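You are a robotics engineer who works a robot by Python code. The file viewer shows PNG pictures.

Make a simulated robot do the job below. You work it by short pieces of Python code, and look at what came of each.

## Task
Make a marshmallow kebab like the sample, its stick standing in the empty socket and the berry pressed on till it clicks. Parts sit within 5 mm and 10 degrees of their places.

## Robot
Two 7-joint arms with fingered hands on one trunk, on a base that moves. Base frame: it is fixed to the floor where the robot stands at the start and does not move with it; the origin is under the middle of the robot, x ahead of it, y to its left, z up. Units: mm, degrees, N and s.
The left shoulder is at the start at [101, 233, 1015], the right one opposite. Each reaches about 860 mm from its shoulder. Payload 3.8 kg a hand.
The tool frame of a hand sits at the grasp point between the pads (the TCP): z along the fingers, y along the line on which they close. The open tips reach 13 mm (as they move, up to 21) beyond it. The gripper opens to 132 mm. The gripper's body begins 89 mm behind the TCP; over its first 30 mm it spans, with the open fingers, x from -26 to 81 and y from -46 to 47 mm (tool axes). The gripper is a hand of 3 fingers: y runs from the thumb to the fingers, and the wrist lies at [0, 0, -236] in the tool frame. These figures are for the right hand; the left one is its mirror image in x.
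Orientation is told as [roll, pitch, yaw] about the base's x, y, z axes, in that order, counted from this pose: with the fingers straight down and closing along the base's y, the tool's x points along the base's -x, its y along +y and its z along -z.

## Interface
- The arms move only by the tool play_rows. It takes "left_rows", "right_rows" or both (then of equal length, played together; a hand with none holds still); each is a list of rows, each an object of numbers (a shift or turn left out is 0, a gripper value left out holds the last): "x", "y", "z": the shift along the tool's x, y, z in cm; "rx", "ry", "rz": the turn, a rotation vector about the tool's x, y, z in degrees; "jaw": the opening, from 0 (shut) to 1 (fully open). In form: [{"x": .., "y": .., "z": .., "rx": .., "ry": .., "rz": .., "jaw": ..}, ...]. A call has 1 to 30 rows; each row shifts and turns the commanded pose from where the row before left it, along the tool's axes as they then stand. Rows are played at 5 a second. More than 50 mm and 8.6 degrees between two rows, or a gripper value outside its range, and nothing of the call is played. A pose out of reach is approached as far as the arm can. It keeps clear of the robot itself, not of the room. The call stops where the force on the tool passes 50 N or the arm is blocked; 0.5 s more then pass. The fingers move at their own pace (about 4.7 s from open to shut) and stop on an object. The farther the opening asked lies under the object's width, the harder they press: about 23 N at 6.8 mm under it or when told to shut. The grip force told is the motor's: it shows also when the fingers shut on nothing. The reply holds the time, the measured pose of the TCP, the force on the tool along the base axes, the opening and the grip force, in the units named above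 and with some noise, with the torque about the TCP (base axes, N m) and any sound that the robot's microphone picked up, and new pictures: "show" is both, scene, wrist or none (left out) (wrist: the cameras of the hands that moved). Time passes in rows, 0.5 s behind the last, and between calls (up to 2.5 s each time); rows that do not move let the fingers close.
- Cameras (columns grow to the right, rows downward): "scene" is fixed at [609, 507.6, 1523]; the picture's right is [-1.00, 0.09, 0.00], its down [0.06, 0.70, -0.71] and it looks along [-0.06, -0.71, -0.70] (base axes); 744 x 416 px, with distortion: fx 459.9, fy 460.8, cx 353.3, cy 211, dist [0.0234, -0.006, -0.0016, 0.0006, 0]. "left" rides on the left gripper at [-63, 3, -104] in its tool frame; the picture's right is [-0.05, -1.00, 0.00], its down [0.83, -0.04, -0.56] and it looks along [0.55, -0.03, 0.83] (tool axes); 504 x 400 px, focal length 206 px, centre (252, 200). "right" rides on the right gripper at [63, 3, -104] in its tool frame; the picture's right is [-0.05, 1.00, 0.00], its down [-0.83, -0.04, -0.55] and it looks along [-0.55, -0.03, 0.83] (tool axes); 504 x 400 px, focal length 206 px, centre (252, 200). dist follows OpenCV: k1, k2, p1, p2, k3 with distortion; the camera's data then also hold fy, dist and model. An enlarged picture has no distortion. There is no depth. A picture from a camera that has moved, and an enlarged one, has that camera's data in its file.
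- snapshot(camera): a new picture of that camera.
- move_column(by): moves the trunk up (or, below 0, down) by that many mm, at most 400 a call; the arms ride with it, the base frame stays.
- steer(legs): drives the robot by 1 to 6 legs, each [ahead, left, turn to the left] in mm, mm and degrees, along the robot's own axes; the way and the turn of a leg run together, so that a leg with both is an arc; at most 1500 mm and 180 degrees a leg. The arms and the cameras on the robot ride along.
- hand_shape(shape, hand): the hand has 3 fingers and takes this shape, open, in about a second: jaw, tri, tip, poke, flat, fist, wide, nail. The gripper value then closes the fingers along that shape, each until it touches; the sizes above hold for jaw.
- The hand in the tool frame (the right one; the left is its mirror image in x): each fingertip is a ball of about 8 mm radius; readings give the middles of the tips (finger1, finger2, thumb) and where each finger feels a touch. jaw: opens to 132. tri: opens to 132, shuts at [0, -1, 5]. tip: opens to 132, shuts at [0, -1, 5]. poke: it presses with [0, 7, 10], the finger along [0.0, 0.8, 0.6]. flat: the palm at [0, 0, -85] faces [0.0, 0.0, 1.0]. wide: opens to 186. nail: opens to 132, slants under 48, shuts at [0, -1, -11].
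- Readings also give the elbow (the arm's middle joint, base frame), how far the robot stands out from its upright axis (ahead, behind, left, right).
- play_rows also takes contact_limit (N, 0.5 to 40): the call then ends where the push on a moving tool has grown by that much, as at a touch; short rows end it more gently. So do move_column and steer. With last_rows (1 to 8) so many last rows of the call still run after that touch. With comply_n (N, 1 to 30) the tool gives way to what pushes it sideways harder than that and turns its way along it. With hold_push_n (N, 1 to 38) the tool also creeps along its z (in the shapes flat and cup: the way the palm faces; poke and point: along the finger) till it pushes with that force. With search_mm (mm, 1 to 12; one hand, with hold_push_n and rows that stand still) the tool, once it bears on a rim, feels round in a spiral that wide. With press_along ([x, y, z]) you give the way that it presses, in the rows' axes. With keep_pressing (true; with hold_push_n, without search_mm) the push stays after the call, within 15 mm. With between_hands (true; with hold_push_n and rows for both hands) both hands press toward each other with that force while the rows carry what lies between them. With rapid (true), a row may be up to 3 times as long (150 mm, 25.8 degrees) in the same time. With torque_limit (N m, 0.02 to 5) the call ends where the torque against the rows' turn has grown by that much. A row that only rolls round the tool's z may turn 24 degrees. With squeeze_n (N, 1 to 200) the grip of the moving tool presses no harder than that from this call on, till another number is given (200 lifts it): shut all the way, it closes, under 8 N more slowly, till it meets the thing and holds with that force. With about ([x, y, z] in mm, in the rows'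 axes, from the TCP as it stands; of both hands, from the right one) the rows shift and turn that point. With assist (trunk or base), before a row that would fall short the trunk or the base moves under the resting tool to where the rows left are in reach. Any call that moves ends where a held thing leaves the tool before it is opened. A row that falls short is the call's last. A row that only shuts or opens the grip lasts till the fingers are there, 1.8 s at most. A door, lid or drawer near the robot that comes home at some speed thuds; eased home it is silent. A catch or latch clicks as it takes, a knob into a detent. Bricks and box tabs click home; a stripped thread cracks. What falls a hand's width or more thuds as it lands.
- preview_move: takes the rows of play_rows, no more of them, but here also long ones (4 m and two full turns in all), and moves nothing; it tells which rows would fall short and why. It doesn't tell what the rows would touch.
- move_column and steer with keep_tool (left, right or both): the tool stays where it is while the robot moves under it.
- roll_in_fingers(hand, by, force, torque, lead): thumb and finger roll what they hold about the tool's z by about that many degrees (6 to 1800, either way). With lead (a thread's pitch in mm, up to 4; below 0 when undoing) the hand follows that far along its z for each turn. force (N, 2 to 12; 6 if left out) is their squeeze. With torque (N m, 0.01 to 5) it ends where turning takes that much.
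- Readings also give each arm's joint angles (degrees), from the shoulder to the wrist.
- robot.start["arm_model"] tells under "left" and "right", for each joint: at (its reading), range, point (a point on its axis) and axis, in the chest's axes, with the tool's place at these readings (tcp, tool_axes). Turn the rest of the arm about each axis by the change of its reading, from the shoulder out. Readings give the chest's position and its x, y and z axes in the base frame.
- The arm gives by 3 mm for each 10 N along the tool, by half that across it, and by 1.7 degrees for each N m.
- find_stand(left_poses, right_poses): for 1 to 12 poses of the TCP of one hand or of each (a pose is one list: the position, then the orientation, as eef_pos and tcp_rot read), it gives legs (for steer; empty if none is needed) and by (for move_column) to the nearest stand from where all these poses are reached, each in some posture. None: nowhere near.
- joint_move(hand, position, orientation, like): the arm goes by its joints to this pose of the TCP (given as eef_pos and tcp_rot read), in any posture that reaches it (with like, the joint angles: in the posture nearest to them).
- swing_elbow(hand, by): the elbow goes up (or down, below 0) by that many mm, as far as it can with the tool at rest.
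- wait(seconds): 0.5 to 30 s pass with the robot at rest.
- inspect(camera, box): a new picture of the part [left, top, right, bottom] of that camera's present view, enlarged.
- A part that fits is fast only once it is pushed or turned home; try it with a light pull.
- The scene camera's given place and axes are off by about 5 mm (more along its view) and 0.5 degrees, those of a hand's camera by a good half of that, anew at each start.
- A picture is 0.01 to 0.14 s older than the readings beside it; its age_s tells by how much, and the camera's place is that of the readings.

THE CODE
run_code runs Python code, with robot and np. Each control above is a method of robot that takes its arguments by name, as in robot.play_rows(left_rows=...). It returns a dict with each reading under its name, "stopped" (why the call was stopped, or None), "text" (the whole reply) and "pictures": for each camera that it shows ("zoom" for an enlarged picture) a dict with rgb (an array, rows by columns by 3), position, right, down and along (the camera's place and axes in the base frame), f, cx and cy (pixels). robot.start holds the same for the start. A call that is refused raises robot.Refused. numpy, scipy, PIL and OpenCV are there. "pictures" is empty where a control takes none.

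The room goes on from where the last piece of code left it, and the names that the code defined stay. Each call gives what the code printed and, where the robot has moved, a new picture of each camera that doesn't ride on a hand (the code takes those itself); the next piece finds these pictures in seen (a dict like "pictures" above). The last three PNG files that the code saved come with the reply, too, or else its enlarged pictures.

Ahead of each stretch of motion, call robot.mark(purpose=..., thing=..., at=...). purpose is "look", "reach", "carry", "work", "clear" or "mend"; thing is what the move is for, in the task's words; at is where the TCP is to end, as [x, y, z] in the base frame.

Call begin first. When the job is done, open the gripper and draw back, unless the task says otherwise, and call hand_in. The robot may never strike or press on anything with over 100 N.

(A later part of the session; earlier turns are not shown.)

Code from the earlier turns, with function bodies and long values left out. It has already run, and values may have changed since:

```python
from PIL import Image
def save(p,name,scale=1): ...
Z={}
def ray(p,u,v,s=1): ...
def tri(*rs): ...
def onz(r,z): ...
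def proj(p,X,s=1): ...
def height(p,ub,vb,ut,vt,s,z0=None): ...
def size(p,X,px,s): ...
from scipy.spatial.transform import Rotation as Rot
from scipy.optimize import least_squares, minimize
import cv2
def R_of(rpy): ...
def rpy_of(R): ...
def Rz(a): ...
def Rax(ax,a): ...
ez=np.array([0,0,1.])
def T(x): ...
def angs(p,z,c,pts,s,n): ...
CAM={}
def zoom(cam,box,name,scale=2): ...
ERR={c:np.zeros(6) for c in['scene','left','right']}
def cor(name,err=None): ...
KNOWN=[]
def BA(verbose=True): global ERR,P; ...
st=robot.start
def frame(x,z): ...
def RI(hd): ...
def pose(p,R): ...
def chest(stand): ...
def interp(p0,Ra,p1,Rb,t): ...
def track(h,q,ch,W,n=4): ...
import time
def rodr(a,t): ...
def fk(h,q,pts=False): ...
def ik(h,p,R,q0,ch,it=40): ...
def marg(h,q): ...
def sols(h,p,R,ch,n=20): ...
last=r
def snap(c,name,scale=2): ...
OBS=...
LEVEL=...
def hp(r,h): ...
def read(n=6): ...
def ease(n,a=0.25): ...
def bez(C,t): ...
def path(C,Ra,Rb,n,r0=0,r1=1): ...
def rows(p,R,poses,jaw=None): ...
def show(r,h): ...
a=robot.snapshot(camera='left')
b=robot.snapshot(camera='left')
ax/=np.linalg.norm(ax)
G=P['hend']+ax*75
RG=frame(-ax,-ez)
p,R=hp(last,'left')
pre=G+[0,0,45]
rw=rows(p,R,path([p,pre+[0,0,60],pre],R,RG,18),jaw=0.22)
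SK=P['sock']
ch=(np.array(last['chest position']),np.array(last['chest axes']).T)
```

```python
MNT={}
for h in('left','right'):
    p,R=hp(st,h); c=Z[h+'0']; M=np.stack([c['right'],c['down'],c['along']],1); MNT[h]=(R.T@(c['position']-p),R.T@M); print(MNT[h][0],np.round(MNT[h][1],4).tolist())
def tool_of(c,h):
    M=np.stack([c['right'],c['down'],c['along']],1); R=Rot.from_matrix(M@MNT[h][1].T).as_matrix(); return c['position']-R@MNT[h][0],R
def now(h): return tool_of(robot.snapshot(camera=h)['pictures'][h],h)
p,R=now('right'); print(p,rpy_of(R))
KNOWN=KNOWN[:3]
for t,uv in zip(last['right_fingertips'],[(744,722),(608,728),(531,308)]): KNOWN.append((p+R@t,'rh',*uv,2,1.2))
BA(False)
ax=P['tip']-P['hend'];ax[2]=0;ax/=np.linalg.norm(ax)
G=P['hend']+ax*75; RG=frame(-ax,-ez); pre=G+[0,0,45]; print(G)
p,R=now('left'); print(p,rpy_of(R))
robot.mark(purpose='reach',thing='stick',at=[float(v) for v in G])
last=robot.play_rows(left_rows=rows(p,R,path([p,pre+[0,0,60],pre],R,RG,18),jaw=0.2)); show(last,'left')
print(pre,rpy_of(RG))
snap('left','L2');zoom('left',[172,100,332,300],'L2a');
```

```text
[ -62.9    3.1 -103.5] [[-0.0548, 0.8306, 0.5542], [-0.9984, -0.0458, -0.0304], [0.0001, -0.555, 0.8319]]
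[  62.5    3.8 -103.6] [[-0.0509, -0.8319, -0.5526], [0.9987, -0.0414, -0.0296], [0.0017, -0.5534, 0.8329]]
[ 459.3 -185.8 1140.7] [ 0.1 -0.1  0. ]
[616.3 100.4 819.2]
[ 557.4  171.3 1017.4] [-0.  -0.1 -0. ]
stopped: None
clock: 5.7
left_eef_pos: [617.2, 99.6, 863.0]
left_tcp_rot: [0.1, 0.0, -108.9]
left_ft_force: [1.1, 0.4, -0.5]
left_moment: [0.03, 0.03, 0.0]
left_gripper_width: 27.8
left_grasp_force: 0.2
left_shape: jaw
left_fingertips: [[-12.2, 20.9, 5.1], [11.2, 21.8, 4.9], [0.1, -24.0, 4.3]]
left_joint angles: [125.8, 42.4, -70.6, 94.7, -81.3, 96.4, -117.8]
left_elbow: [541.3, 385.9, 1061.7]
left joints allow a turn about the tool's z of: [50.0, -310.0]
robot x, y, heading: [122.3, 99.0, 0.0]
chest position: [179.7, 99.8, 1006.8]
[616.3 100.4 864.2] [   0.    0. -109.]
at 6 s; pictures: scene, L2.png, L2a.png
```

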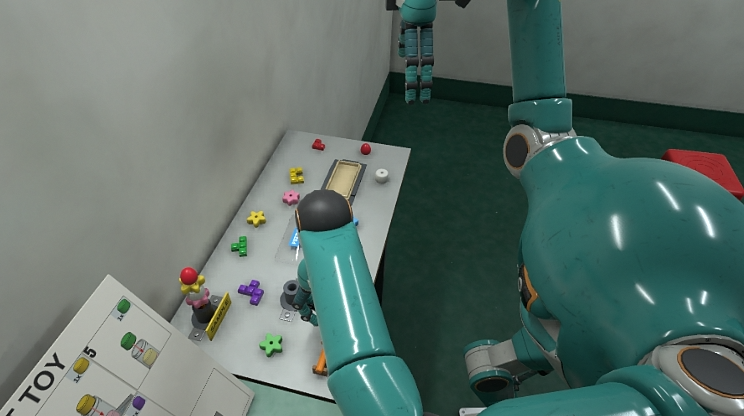

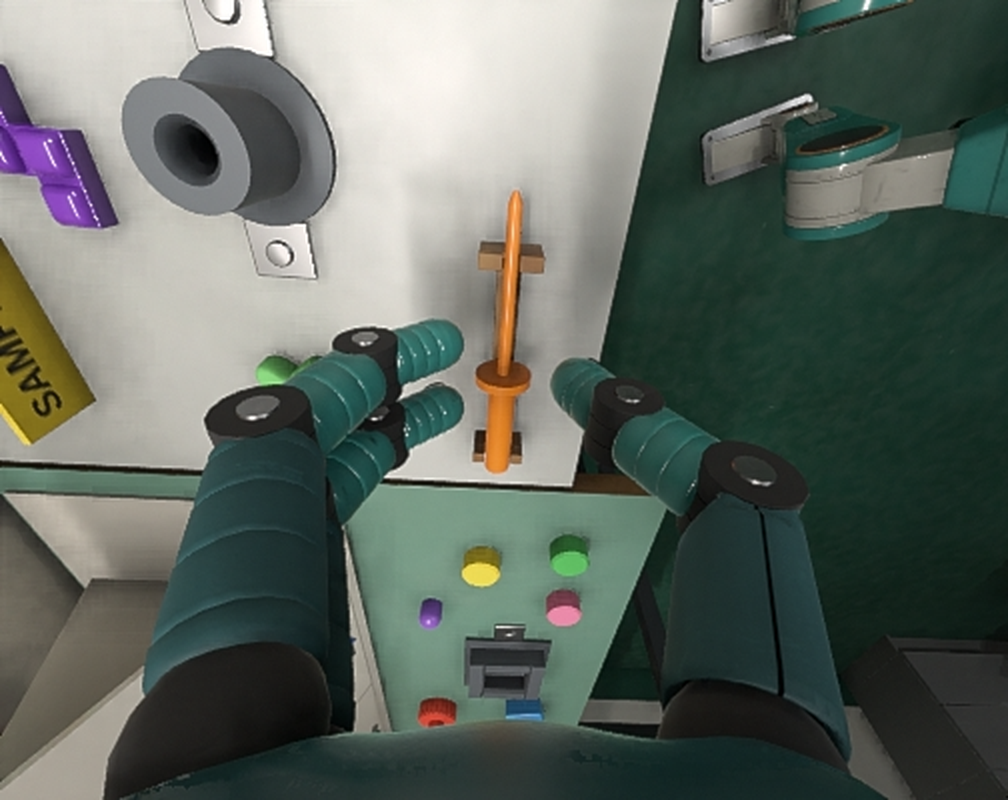

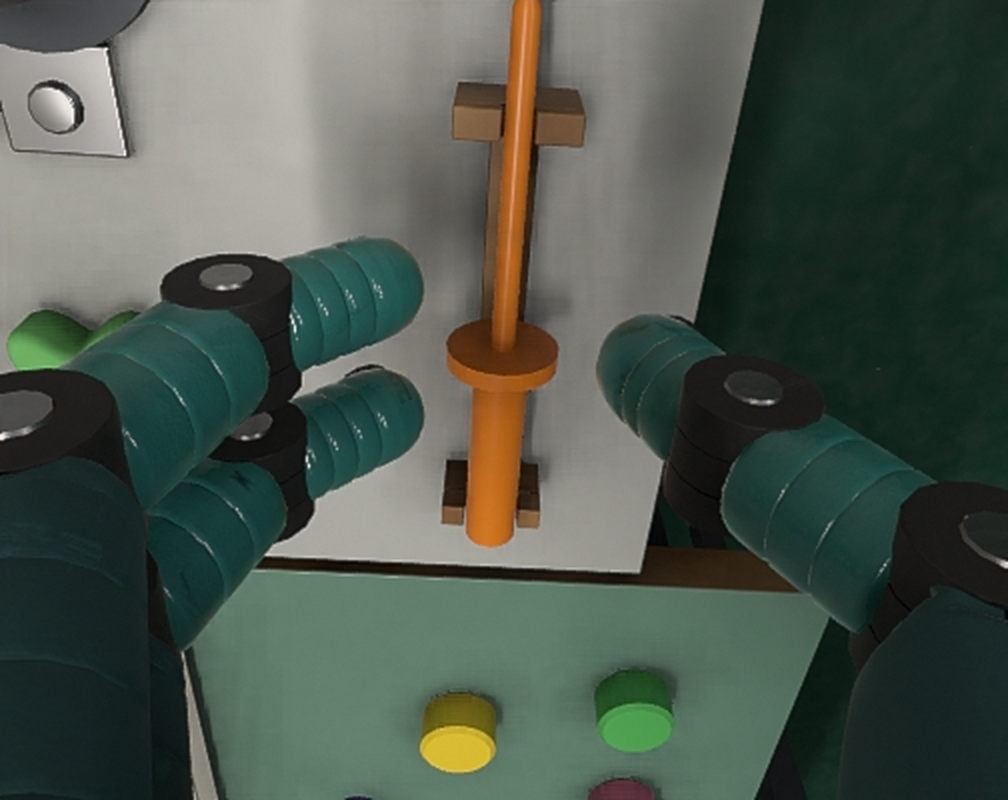

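```python
zoom('left',[55,0,175,145],'L2b');zoom('left',[215,90,300,245],'L2c',0)
def over(name,pts=(),balls=(),lines=(),s=2,out=None):
    p=cor(name); im=np.array(Image.fromarray(p['rgb']).resize((p['rgb'].shape[1]*s,p['rgb'].shape[0]*s),Image.LANCZOS)).copy()
    def I(uv): return np.round(np.array(uv)*16).astype(np.int32)
    for X in pts:
        u=proj(p,X,s); cv2.circle(im,tuple(I(u).tolist()),3*16,(0,0,255),1,cv2.LINE_AA,4)
    lines=list(lines)
    for X,r in balls:
        d=X-p['position'];d/=np.linalg.norm(d); lines.append(circ(X,d,r))
    for L in lines: cv2.polylines(im,[I(proj(p,L,s))],False,(255,0,255),1,cv2.LINE_AA,4)
    Image.fromarray(im).save((out or name+'_o')+'.png')
def circ(c,n,r,k=60):
    n=np.array(n,float); a=np.cross(n,[.3,.5,.1]);a/=np.linalg.norm(a);b=np.cross(n,a);t=np.linspace(0,2*np.pi,k+1)
    return np.array(c)+r*(np.outer(np.cos(t),a)+np.outer(np.sin(t),b))
p,R=now('left');print(p,rpy_of(R))
over('L2c',[P[k] for k in['ra','rb','rc','rd','tip','hend','col','tc']],[(p+R@t,8) for t in last['left_fingertips']])
```

```text
[618.1  99.8 864.7] [   0.2    0.  -109. ]
at 6 s; pictures: L2b.png, L2c_o.png
```

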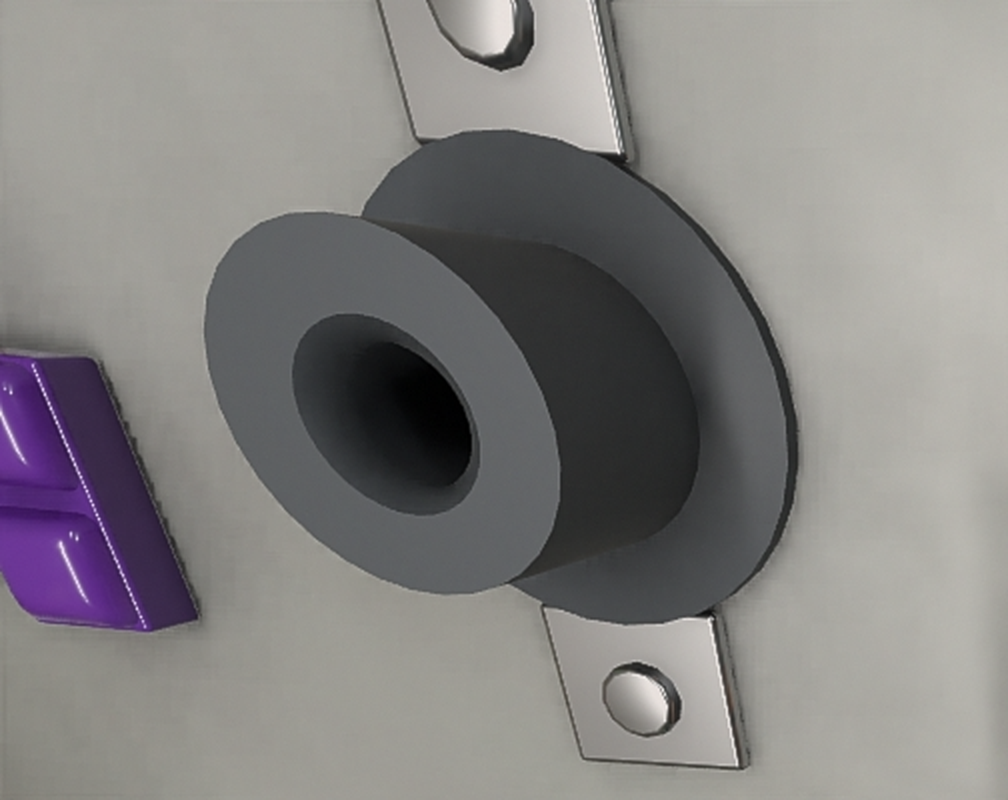

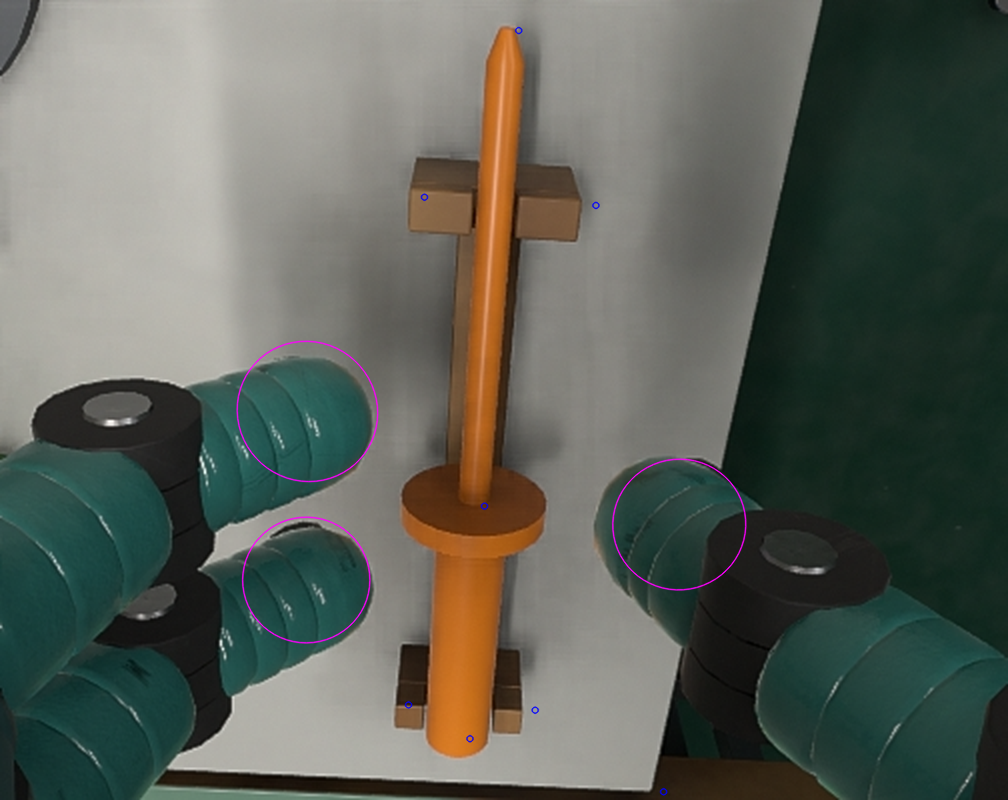

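```python
OBS+=[('tip','L2c',507,29,2),('ra','L2c',410,186,2),('rb','L2c',581,199,2),('rc','L2c',396,704,2),('rd','L2c',522,711,2),('tc','L2c',654,790,2),('col','L2c',474,512,2),('sock','L2b',388,416,2),('bolt2','L2b',636,700,2),('tabC','L2b',743,768,2)]
for t,uv in zip(last['left_fingertips'],[(306,424),(313,585),(667,527)]): KNOWN.append((p+R@(np.array(t)-[0,0.6*np.sign(t[1]),0]),'L2c',*uv,2,0.5))
BA()
ax=P['tip']-P['hend'];ax[2]=0;ax/=np.linalg.norm(ax)
for k in['col','ra','rb','tip','rc','rd']: print(k,(P[k]-P['hend'])@ax,(P[k]-P['hend'])@np.cross(ez,ax))
over('L2c',[P[k] for k in['ra','rb','rc','rd','tip','hend','col','tc']],[(k[0],8) for k in KNOWN[-3:]],[circ(P['col']+ax*2,ax,12),circ(P['col']-ax*2,ax,12)])
```

```text
scene [1.92, -1.38, -4.52, -0.97, -0.75, -0.09]
left [-0.95, -1.66, -4.59, -0.02, 0.23, 0.15]
right [-0.04, 2.08, 1.7, -0.25, 0.17, -0.08]
berry [ 508.  -407.1  811.7] [1.  1.  1.4]
blue [ 568.  -161.2  816.7] [0.6 0.7 1. ]
bolt1 [672.2 -16.6 806. ] [0.6 0.6 1. ]
bolt2 [696.1  51.5 806. ] [0.7 0.5 1. ]
bolts1 [829.6   8.3 806. ] [1.  0.8 1.1]
cf [ 706.5 -523.4  801.2] [1.4 1.2 1.2]
cn [ 391.4 -414.   800.9] [1.  1.  1.2]
col [624.7 121.4 820.3] [0.4 0.4 1.1]
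hend [641.4 170.2 819. ] [0.5 0.6 1.9]
pink [ 693.1 -249.8  816.8] [0.9 0.8 1. ]
ra [619.   69.3 819.7] [0.4 0.4 1.1]
rb [596.6  77.1 819.8] [0.4 0.4 1.1]
rc [650.1 158.1 819.9] [0.4 0.5 1. ]
rd [627.6 165.9 820. ] [0.4 0.5 1. ]
sberry [840.6  43.1 926.5] [0.9 0.7 1.1]
sg1 [801.4  14.2 836.1] [0.9 0.8 1.2]
sg2 [827.2  89.8 836.1] [0.9 0.7 1.2]
sock [683.9  17.6 841. ] [0.7 0.5 1. ]
tabA [658.1 -21.6 803.5] [0.6 0.6 1. ]
tabB [680.1 -29.  803.5] [0.6 0.7 1. ]
tabC [687.8  64.5 803.6] [0.6 0.5 1. ]
tc [608.9 213.2 801. ] [0.4 0.5 1.1]
tip [601.3  53.9 819.9] [0.4 0.4 1.3]
tr1 [ 557.7 -221.   802.6] [0.7 0.7 1. ]
tr2 [ 635.3 -247.9  802.7] [0.9 0.8 1.1]
tr3 [ 509.8 -358.4  802.8] [0.9 0.9 1.1]
tr4 [ 587.3 -385.5  802.8] [1.  1.  1.1]
white [ 480.7 -300.8  824.1] [0.8 0.9 1.1]
yellow [ 766.2 -190.5  816.7] [0.9 0.8 1. ]
big []
col 51.55193227518006 0.13187331893274115
ra 102.72695382268263 11.781328007278928
rb 102.6074055911372 -12.05040970605931
tip 123.09168218646961 -4.737003218453524e-15
rc 8.645380979110016 12.12172868546573
rd 8.597639443027294 -11.681688110121362
at 6 s; pictures: L2c_o.png
```

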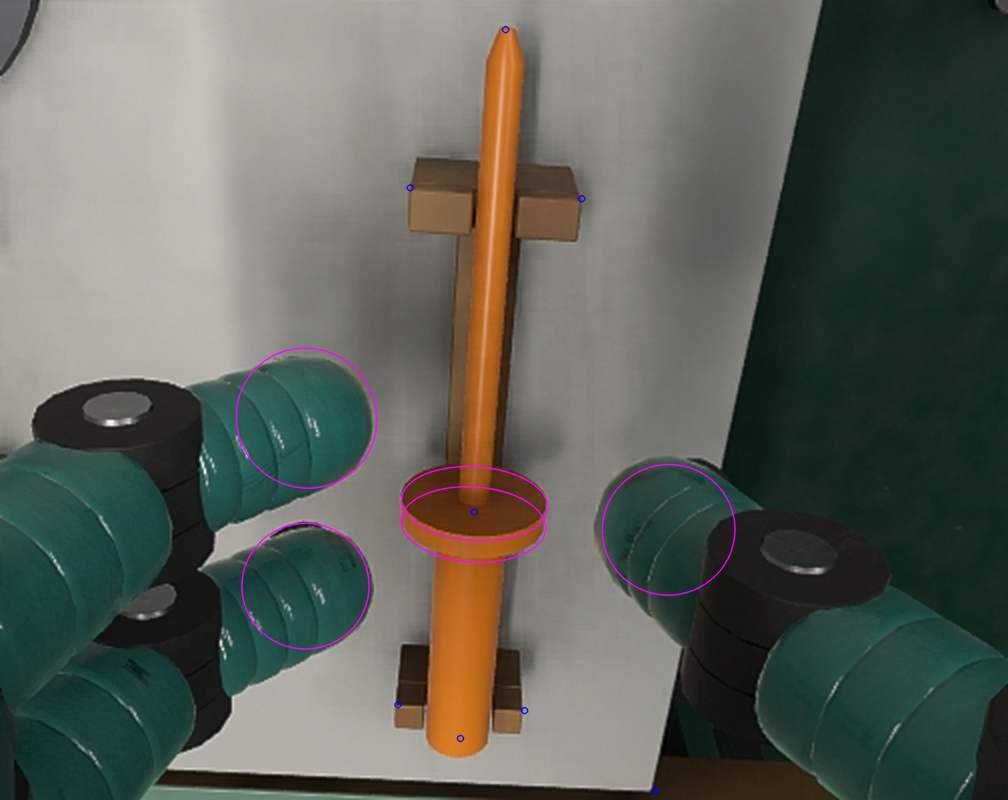

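```python
RG=frame(-ax,-ez); G=P['hend']+ax*74.8; G[2]=819.5; G=G-RG@[-0.4,-0.6,3.8]
p,R=now('left')
robot.mark(purpose='reach',thing='stick',at=[float(v) for v in G])
last=robot.play_rows(left_rows=rows(p,R,path([p,G+[0,0,20],G],R,RG,6))+[{'jaw':0},{'jaw':0}],squeeze_n=12); show(last,'left'); print(G)
zoom('left',[192,90,312,260],'L3');
```

```text
stopped: None
clock: 9.0
left_eef_pos: [617.2, 98.7, 822.9]
left_tcp_rot: [0.2, 0.0, -108.8]
left_ft_force: [1.3, -1.2, 0.3]
left_mean force: [1.39, -0.42, -0.02]
left_moment: [-0.01, 0.01, -0.06]
left_gripper_width: 3.7
left_grasp_force: 12.3
left_shape: jaw
left_fingertips: [[-12.2, 7.0, 4.6], [11.9, 7.9, 4.9], [-0.4, -9.2, 3.8]]
left_touch: [[-11.3, 0.5, 4.4], [11.6, 1.9, 5.1], [-0.1, -2.7, 4.4]]
left_joint angles: [122.0, 42.0, -72.5, 96.4, -85.0, 93.1, -117.1]
left_elbow: [542.3, 390.2, 1038.6]
left joints allow a turn about the tool's z of: [50.0, -290.0]
robot x, y, heading: [122.3, 99.0, 0.0]
chest position: [179.9, 99.8, 1006.8]
[617.7  99.7 823.3]
at 9 s; pictures: scene, L3.png
```

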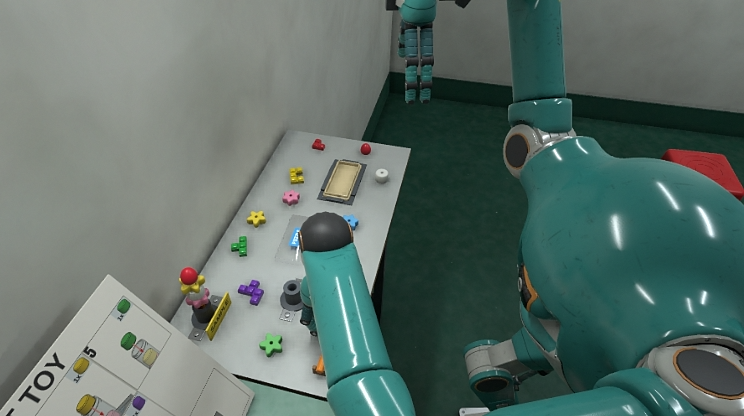

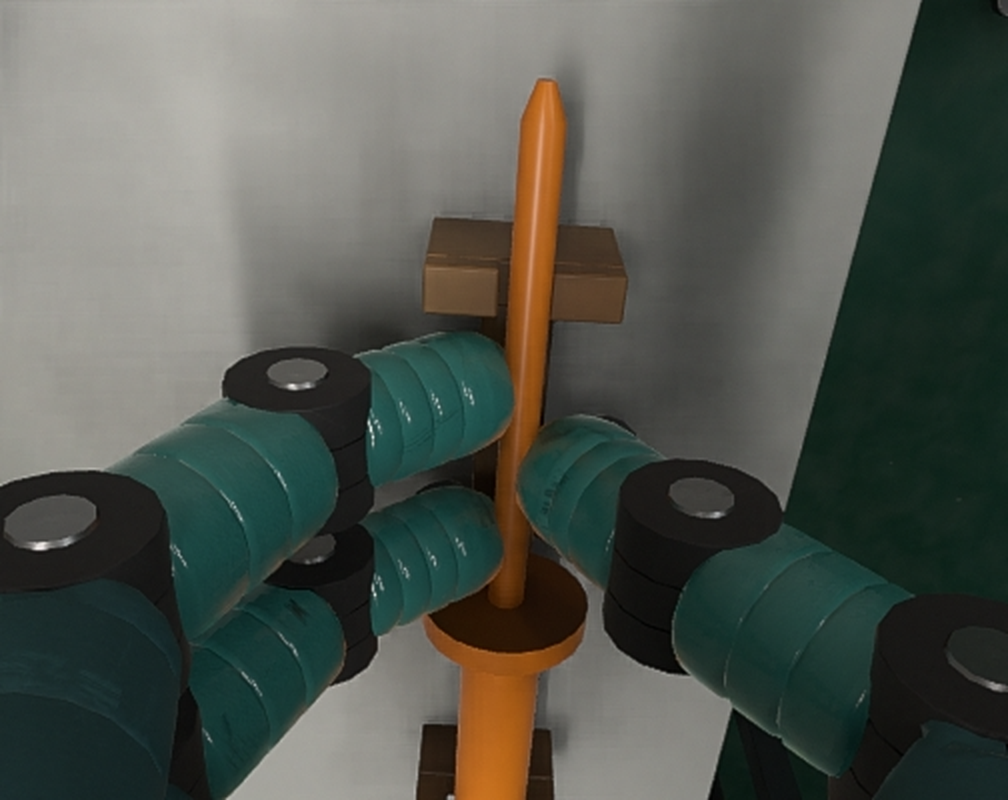

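```python
SK=P['sock'].copy(); RIi=RI(-60)
p,R=now('left'); tgt=SK+[0,0,12]-RIi@[75,0,4.5]
ps=path([p,p+[0,0,130],tgt+[-10,15,40],tgt],R,RIi,21,0.1,0.97)
rw=rows(p,R,ps); print(max(np.linalg.norm([o['rx'],o['ry'],o['rz']]) for o in rw))
print(np.array([np.r_[a+b@[75,0,4],T(a+b@[0,0,-236])] for a,b in ps[::2]]))
pv=robot.preview_move(left_rows=rw)['text'];print(pv)
assert pv.startswith('every row')
robot.mark(purpose='carry',thing='stick',at=[float(v) for v in tgt-[0,0,48]])
last=robot.play_rows(left_rows=rw); show(last,'left'); print(tgt)
snap('left','L4');zoom('left',[192,170,312,320],'L4a');zoom('scene',[255,235,335,315],'S4');
```

```text
6.845280305618141
[[ 643.3  170.5  823.7  549.5  300.4 1063.7]
 [ 644.   169.6  844.5  550.4  299.9 1084.5]
 [ 643.6  165.6  867.2  541.1  325.1 1114.2]
 [ 644.6  154.4  880.8  524.5  362.8 1130.3]
 [ 648.4  136.8  887.1  508.8  392.8 1127.4]
 [ 654.4  114.4  887.3  494.2  413.5 1107.5]
 [ 661.8   88.9  882.9  481.1  424.2 1073.1]
 [ 669.9   62.1  875.   469.7  424.4 1026.9]
 [ 677.7   36.6  864.9  460.3  414.8  973.5]
 [ 682.4   20.4  856.9  454.7  402.9  933.8]
 [ 683.6   18.   853.   455.9  401.1  928. ]]
every row is in reach
left fingertips at the last pose, as now bent (base frame): [[689.0, 20.0, 939.0], [689.0, 20.0, 915.0], [673.0, 13.0, 927.0]]
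stopped: None
clock: 13.7
left_eef_pos: [681.9, 19.3, 927.1]
left_tcp_rot: [-35.4, -89.5, -24.8]
left_ft_force: [-0.1, -1.4, -0.7]
left_moment: [0.01, 0.02, 0.03]
left_gripper_width: 3.6
left_grasp_force: 11.9
left_shape: jaw
left_fingertips: [[-12.2, 7.0, 4.6], [11.9, 7.9, 4.9], [-0.4, -9.2, 3.8]]
left_touch: [[-11.9, 1.4, 4.6], [11.9, 0.8, 4.3], [0.3, -3.9, 3.1]]
left_joint angles: [73.2, 44.4, -37.4, 118.6, -144.4, 26.4, -64.2]
left_elbow: [454.3, 484.0, 825.4]
left joints allow a turn about the tool's z of: [130.0, -230.0]
robot x, y, heading: [122.3, 99.0, 0.0]
chest position: [179.0, 99.5, 1006.2]
[681.6  21.5 928. ]
at 14 s; pictures: scene, L4.png, L4a.png, S4.png
```

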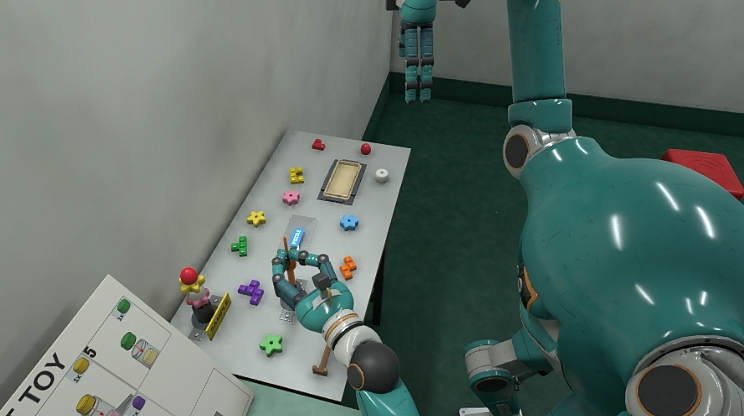

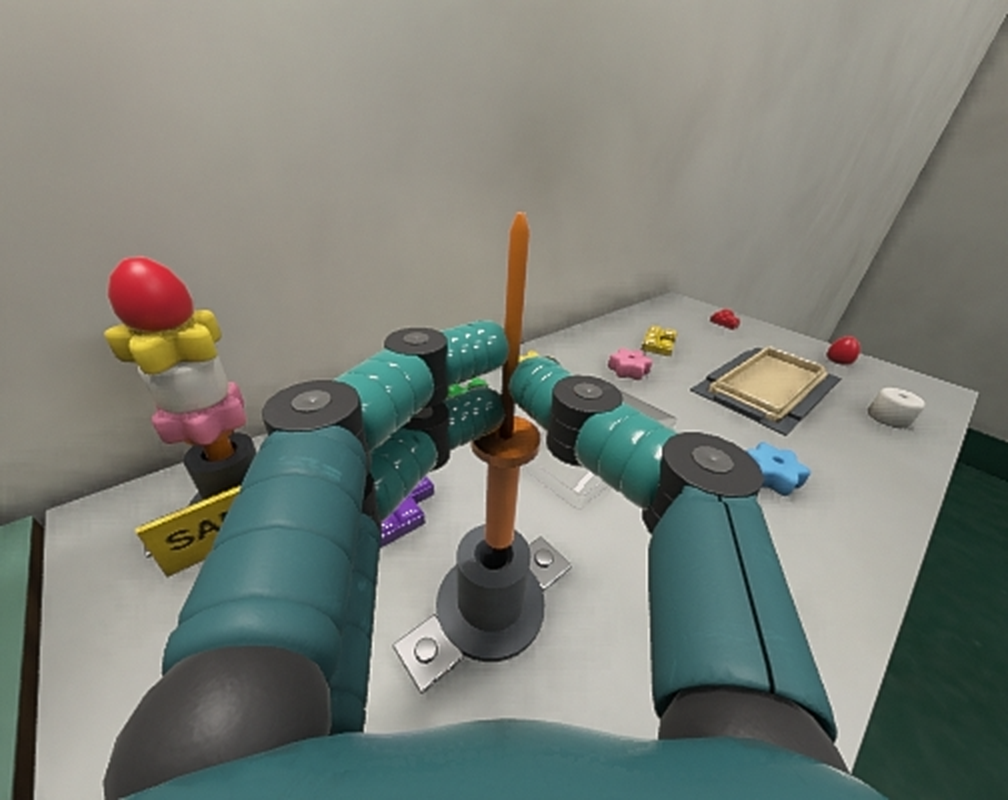

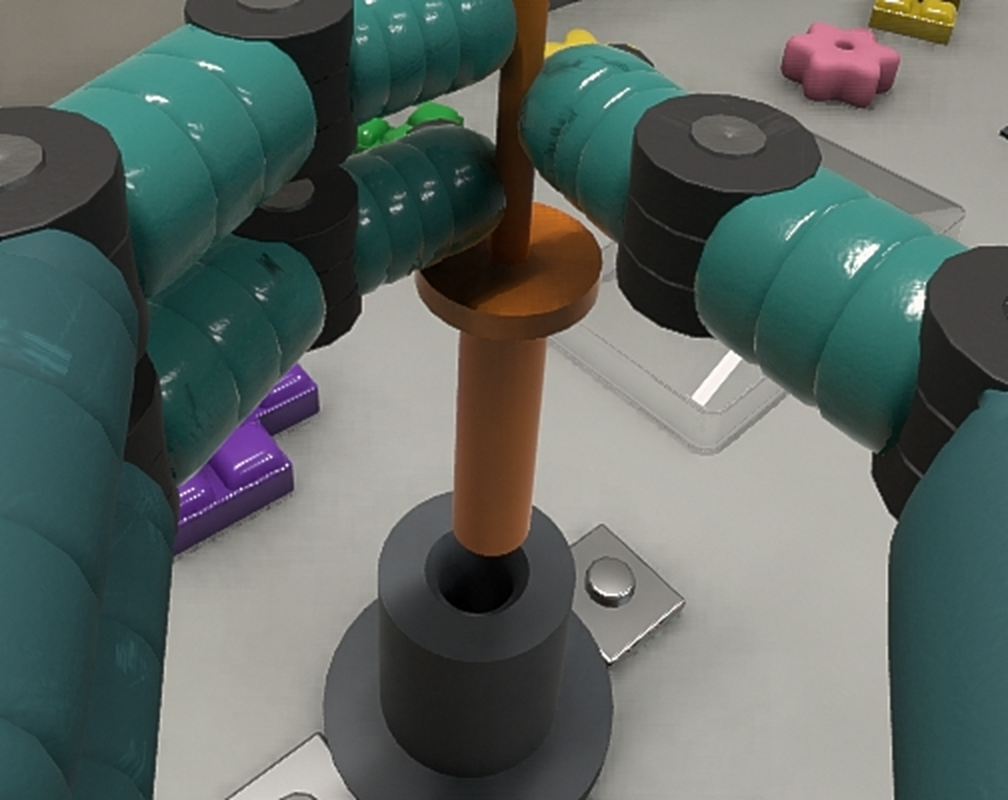

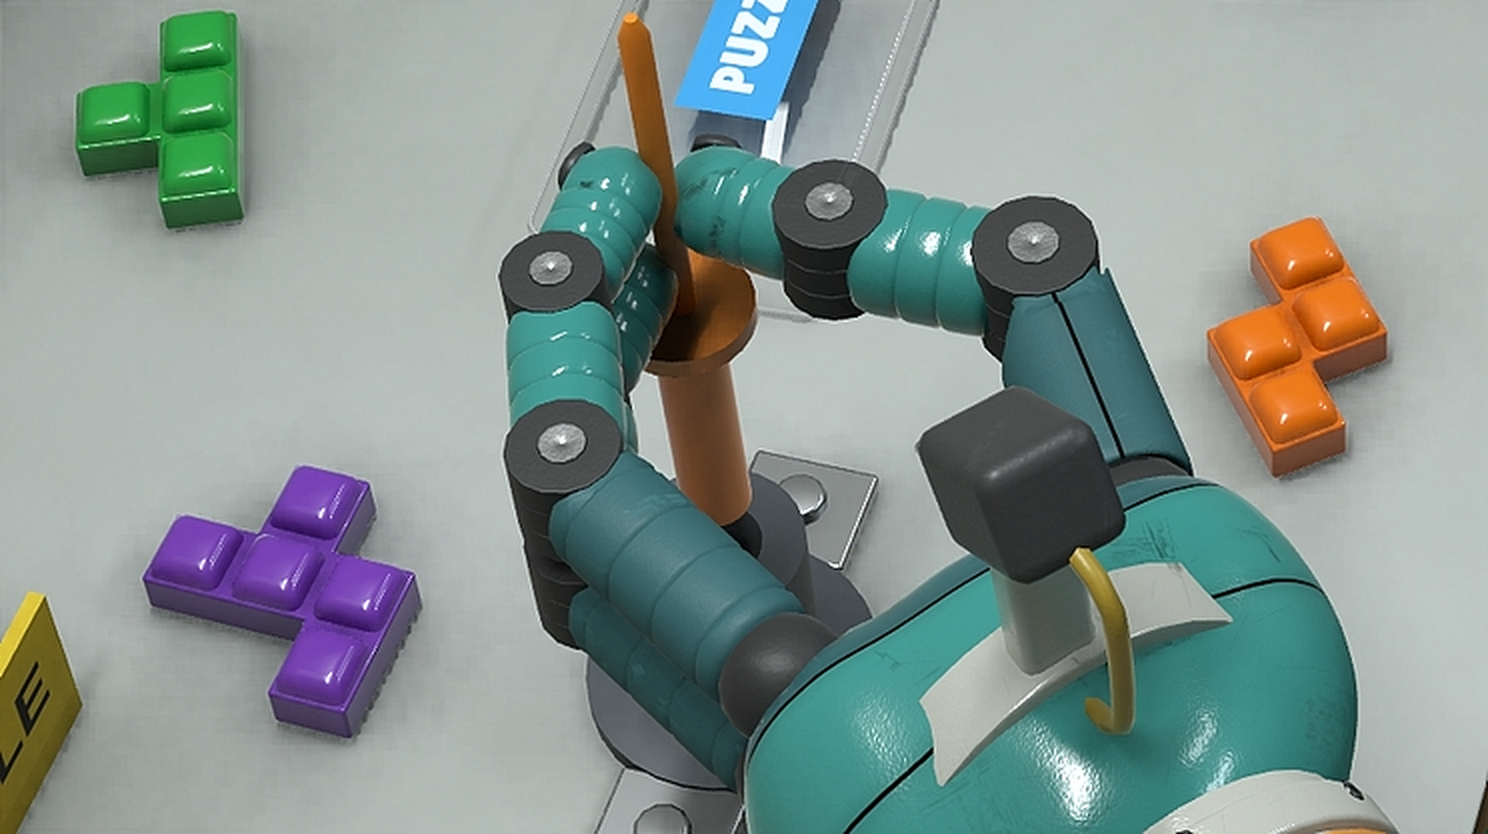

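```python
zoom('right',[310,175,390,265],'R4');zoom('left',[40,120,150,260],'L4b');zoom('left',[245,95,495,255],'L4c');
```

```text
at 14 s; pictures: R4.png, L4b.png, L4c.png
```

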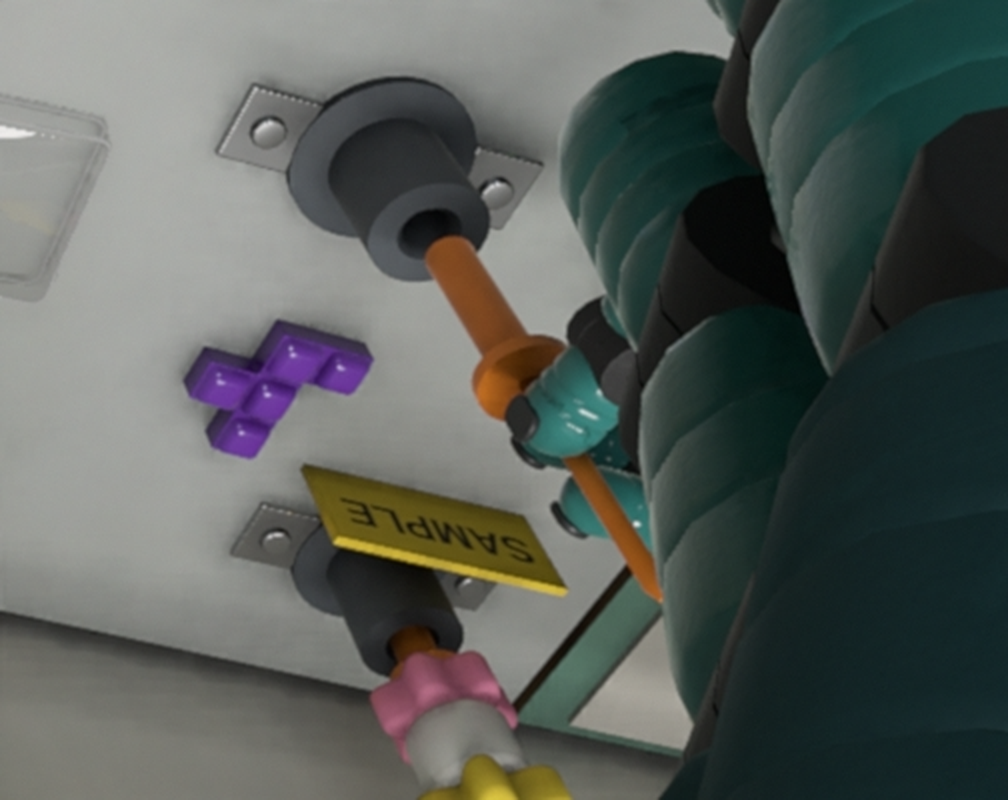

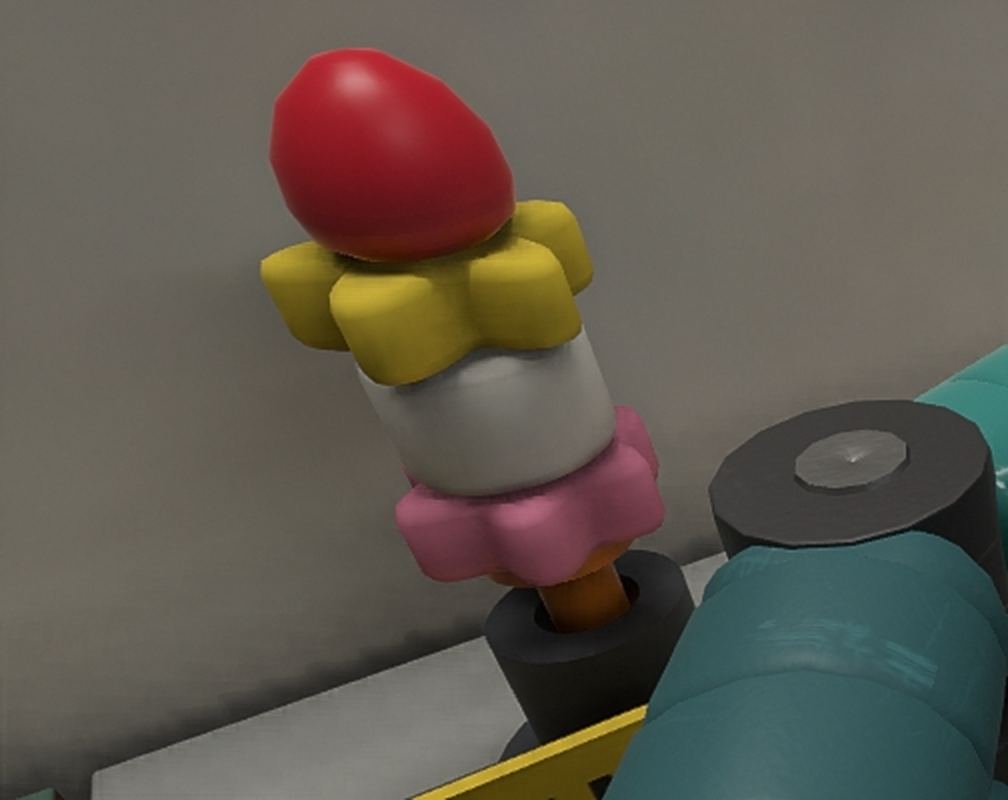

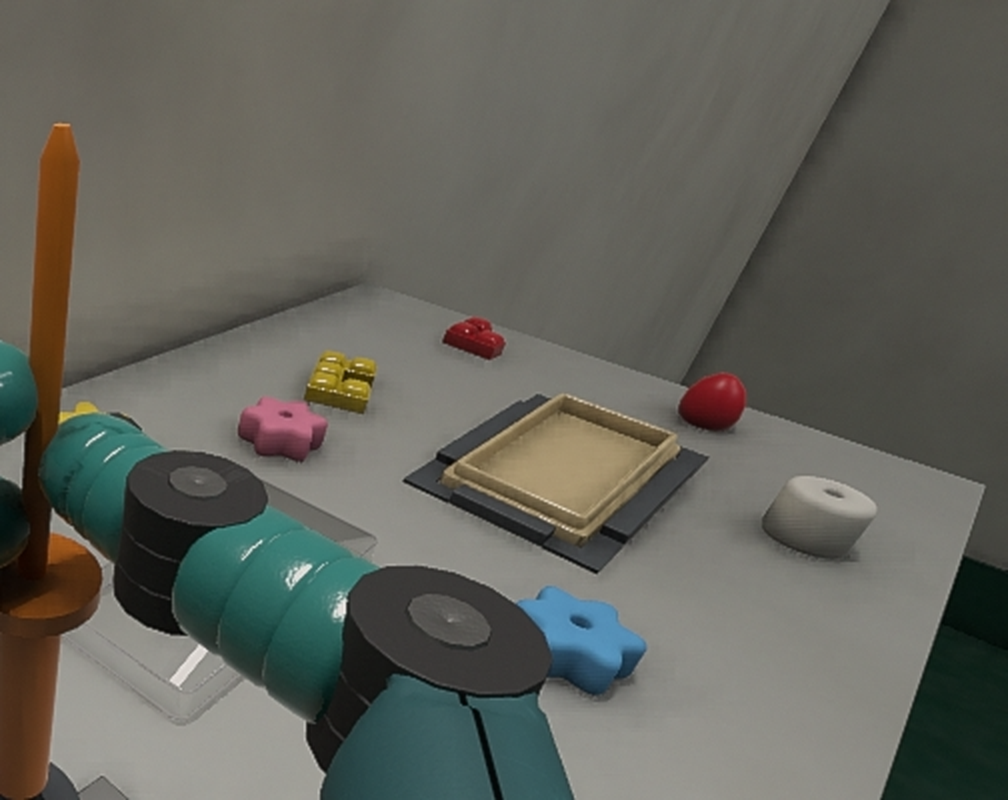

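```python
OBS+=[('sock','L4a',477,572,2),('bolt1','L4a',612,578,2),('tabA','L4a',684,601,2),('tabB','L4a',603,525,2),('pink','L4a',845,45,2),('white','L4c',834,492,2),('blue','L4c',581,621,2),('berry','L4c',713,401,2),('cn','L4c',985,485,2),('tr1','L4c',598,570,2),('tr2','L4c',404,480,2),('tr3','L4c',709,457,2),('bolt2','L4',425,648,2),('tabC','L4',423,689,2),
('sock','R4',429,232,2),('bolt1','R4',269,132,2),('tabA','R4',254,85,2),('tabC','R4',543,163,2),('sg1','R4',335,547,2),('sg2','R4',567,594,2),
('tip4','L4c',62,124,2),('tip4','S4',630,18,2),('tip4','R4',662,600,2),('col4','L4a',509,269,2),('col4','S4',686,315,2),('col4','R4',524,381,2),('h4','L4a',492,525,2),('h4','S4',718,497,2),('h4','R4',450,256,2)]
PE={}
def gk(name): return None if CAM[name]=='scene' else (CAM[name],)+tuple(np.round(Z[name]['position'],1))
def cor(name,err=None,pe=None):
    p=Z[name]; e=(err or ERR)[CAM[name]]+(PE if pe is None else pe).get(gk(name),0)
    M=np.stack([p['right'],p['down'],p['along']],1)
    M2=M@cv2.Rodrigues(np.radians(e[3:]))[0]
    q=dict(p); q.update(position=p['position']+M@e[:3],right=M2[:,0],down=M2[:,1],along=M2[:,2]); return q
def BA(verbose=()):
    global ERR,P,PE
    names=sorted({o[0] for o in OBS}); pics={o[1] for o in OBS}|{k[1] for k in KNOWN}
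    gs=sorted({gk(n) for n in pics}-{None}); o0=18+6*len(gs)
    X0=[tri(*[ray(cor(o[1]),*o[2:5]) for o in OBS if o[0]==n])[0] for n in names]
    def un(x): return {c:x[6*i:6*i+6] for i,c in enumerate(['scene','left','right'])},{g:x[18+6*i:24+6*i] for i,g in enumerate(gs)},{n:x[o0+3*i:o0+3+3*i] for i,n in enumerate(names)}
    def res(x):
        err,pe,P=un(x); r=[]
        C={n:cor(n,err,pe) for n in pics}
        for n,pn,u,v,s in OBS:
            p=C[pn]; d=(P[n]-p['position'])@p['along']
            r+=list((proj(p,P[n],s)-[u,v])/s/p['f']*d/(0.3 if CAM[pn]=='scene' else 0.15+d*0.0006))
        for X,pn,u,v,s,sg in KNOWN:
            p=cor(pn,err,{}); d=(X-p['position'])@p['along']
            r+=list((proj(p,X,s)-[u,v])/s/p['f']*d/sg)
        for L in LEVEL:
            zs=np.array([P[n][2] for n in L if n in P]); r+=list((zs-zs.mean())/0.3)
        r+=list(err['scene']/[5,5,8,.5,.5,.5])+list(err['left']/[3,3,4,.3,.3,.3])+list(err['right']/[3,3,4,.3,.3,.3])
        for g in gs: r+=list(pe[g]/[.6,.6,.6,.1,.1,.1])
        return np.array(r)
    s=least_squares(res,np.concatenate([ERR['scene'],ERR['left'],ERR['right']]+[PE.get(g,np.zeros(6)) for g in gs]+X0),loss='soft_l1',f_scale=2,max_nfev=12)
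    ERR,PE,P=un(s.x)
    for c in ERR: print(c,np.round(ERR[c],2).tolist())
    if verbose is True:
        for g in gs: print(g[0],np.array(g[1:]),np.round(PE[g],2).tolist())
    for n in (names if verbose is True else verbose): print(n,P[n])
    rr=res(s.x); print('big',[(o[0],o[1],np.round(rr[2*i:2*i+2],1).tolist()) for i,o in enumerate(OBS) if np.abs(rr[2*i:2*i+2]).max()>2])
t0=time.time();BA(True);print(time.time()-t0)
p,R=now('left');print(p,R.round(3).tolist())
for k in['tip4','col4','h4']: print(k,R.T@(P[k]-p),P[k]-P['sock'])
a=P['tip4']-P['h4'];a/=np.linalg.norm(a)
for n in['L4a','S4']: over(n,[P['tip4']],[],[circ(P['h4'],a,6),circ(P['col4']+2*a,a,12),circ(P['sock'],ez,8.2),circ(P['sock'],ez,16)])
```

```text
scene [1.4, -1.05, -5.3, -0.93, -0.67, -0.04]
left [-0.84, -1.77, -4.45, -0.02, 0.11, 0.23]
right [0.31, 1.9, 1.77, -0.2, 0.15, 0.02]
left [ 496.5   73.7 1121. ] [0.07, 0.13, 0.01, -0.06, 0.04, 0.12]
left [600.2  39.4 968.2] [0.13, 0.0, -0.01, -0.02, 0.1, -0.09]
left [ 620.1  174.4 1121. ] [-0.04, 0.02, -0.12, -0.03, 0.08, -0.02]
left [632.  112.5 991. ] [-0.02, -0.3, 0.26, 0.14, -0.31, 0.01]
right [ 271.5 -282.4 1243.4] [0.22, -0.02, 0.03, -0.03, 0.05, 0.1]
right [ 396.3 -182.4 1244.3] [-0.0, -0.05, 0.02, 0.02, -0.01, -0.03]
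right [ 396.5 -182.3 1244.2] [0.08, -0.06, 0.02, -0.01, -0.02, -0.05]
berry [ 506.5 -404.7  814.8]
blue [ 567.1 -161.   817.3]
bolt1 [671.6 -16.6 806.4]
bolt2 [695.9  51.5 806.2]
bolts1 [829.4   8.2 806. ]
cf [ 705.5 -522.5  802.4]
cn [ 390.5 -411.9  802.8]
col [624.5 121.4 820.3]
col4 [681.9  17.2 904.3]
h4 [681.3  18.  854.4]
hend [641.3 170.1 819. ]
pink [ 691.5 -249.4  818. ]
ra [618.8  69.2 819.6]
rb [596.4  77.2 820. ]
rc [649.9 158.  819.8]
rd [627.4 165.8 820.1]
sberry [840.4  42.7 926.5]
sg1 [801.7  14.  836.4]
sg2 [826.9  89.6 836.3]
sock [683.5  17.7 841. ]
tabA [657.7 -21.7 803.6]
tabB [679.5 -29.2 803.6]
tabC [687.5  64.2 803.8]
tc [608.8 213.1 801.3]
tip [601.   53.9 820. ]
tip4 [682.7  16.2 976.5]
tr1 [ 556.5 -220.5  803.6]
tr2 [ 633.9 -247.5  803.7]
tr3 [ 508.5 -356.8  804.8]
tr4 [ 586.4 -384.9  803.8]
white [ 479.7 -299.5  826. ]
yellow [ 765.7 -190.6  817.1]
big [('berry', 'be', [2.6, -1.2]), ('berry', 'r1', [1.5, 2.0]), ('cf', 'c', [-2.2, 1.8]), ('sg1', 's', [-4.0, -1.5]), ('tabC', 'L4', [-0.5, 3.7]), ('col4', 'R4', [0.3, -2.2])]
4.6264870166778564
[680.4  21.5 927.4] [[-0.007, 0.867, 0.498], [0.005, 0.498, -0.867], [-1.0, -0.003, -0.007]]
tip4 [-49.1  -0.9   5.3] [ -0.8  -1.5 135.5]
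col4 [23.1 -0.8  4.6] [-1.6 -0.5 63.3]
h4 [73.  -0.7  4. ] [-2.1  0.3 13.4]
at 14 s; pictures: L4a_o.png, S4_o.png
```

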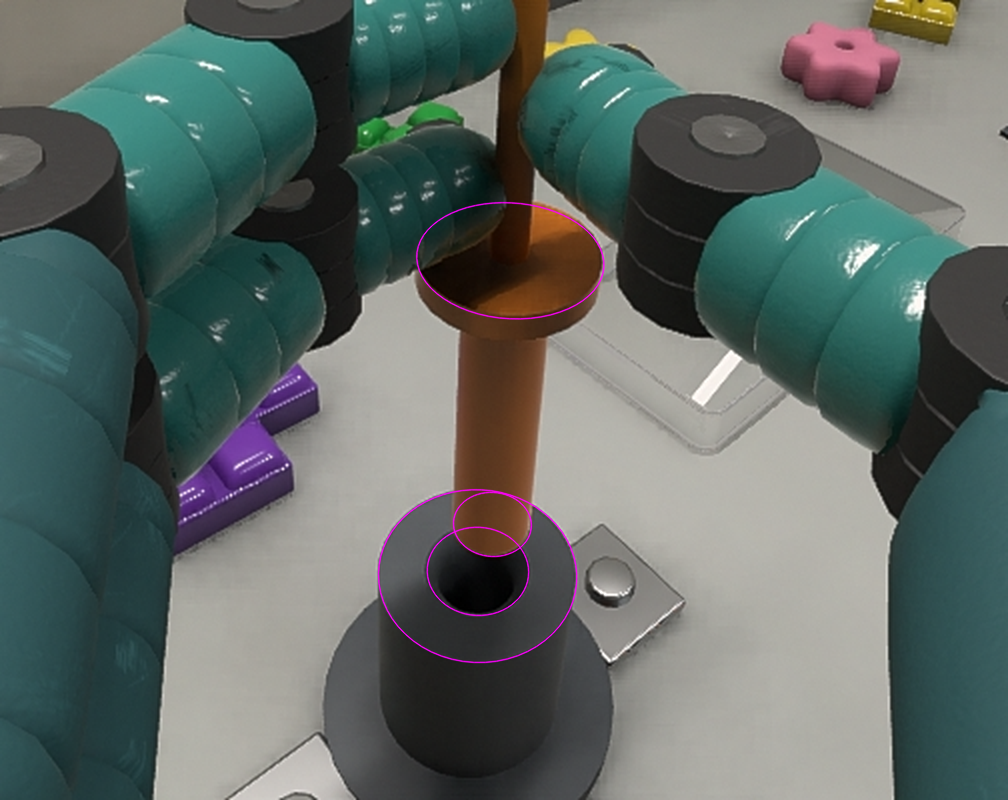

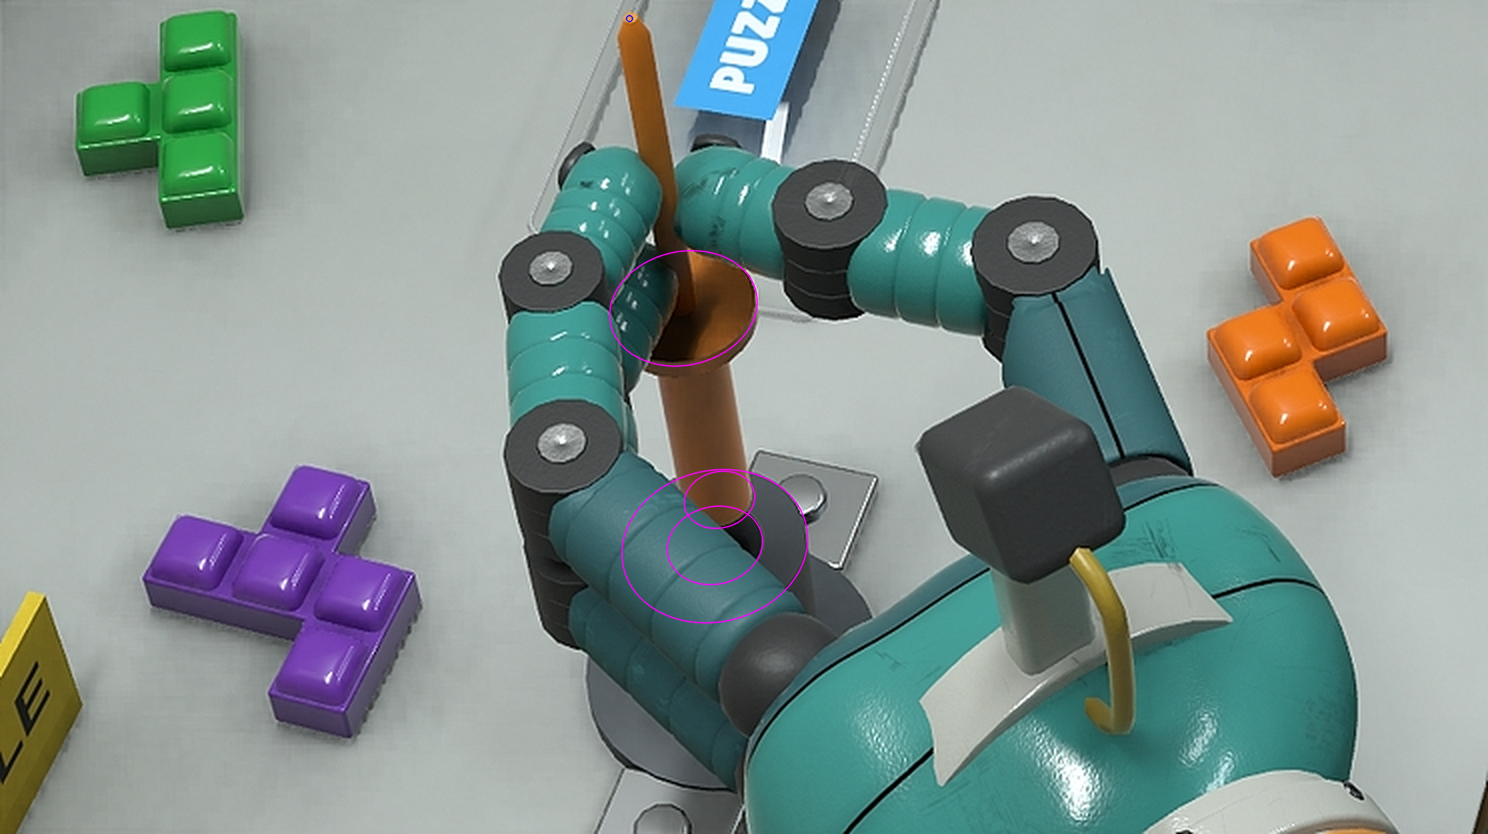

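```python
def align(a,b):
    v=np.cross(a,b); return Rot.from_rotvec(v/np.linalg.norm(v)*np.arctan2(np.linalg.norm(v),a@b)).as_matrix()
SK=P['sock'].copy(); hl=R.T@(P['h4']-p); R2=align(a,ez)@R
ps=[(SK+[0,0,9]-R2@hl,R2)]+[(SK+[0,0,z]-R2@hl,R2) for z in(4,0,-4,-9,-14,-19,-24,-28,-31,-33,-34.5,-36,-37,-38,-39)]
last=robot.play_rows(left_rows=rows(p,R,ps),contact_limit=5); show(last,'left')
zoom('left',[192,90,312,300],'L5');print(now('left')[0])
```

```text
stopped: stopped in row 16 (left hand): the force on the tool changed by as much as was asked; the commanded pose now lies on the row's line, as far along as the tool got
clock: 17.6
left_eef_pos: [680.9, 20.8, 879.0]
left_tcp_rot: [-174.3, -89.1, 114.0]
left_ft_force: [0.8, 0.8, 2.8]
left_moment: [-0.02, -0.02, 0.01]
left_gripper_width: 3.7
left_grasp_force: 12.7
left_shape: jaw
left_fingertips: [[-12.2, 7.0, 4.6], [11.9, 7.9, 4.9], [-0.4, -9.2, 3.8]]
left_touch: [[-10.9, 1.6, 4.5], [12.2, 2.9, 3.6], [0.1, -3.3, 4.1]]
left_joint angles: [66.0, 40.5, -36.9, 115.2, -142.6, 20.6, -74.7]
left_elbow: [422.3, 474.2, 786.9]
left joints allow a turn about the tool's z of: [120.0, -220.0]
robot x, y, heading: [122.3, 99.0, 0.0]
chest position: [178.9, 99.6, 1006.2]
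stopped in row 16 (left hand): the force on the tool changed by as much as was asked; the commanded pose now lies on the row's line, as far along as the tool got
[681.3  22.9 878.4]
at 18 s; pictures: scene, L5.png
```

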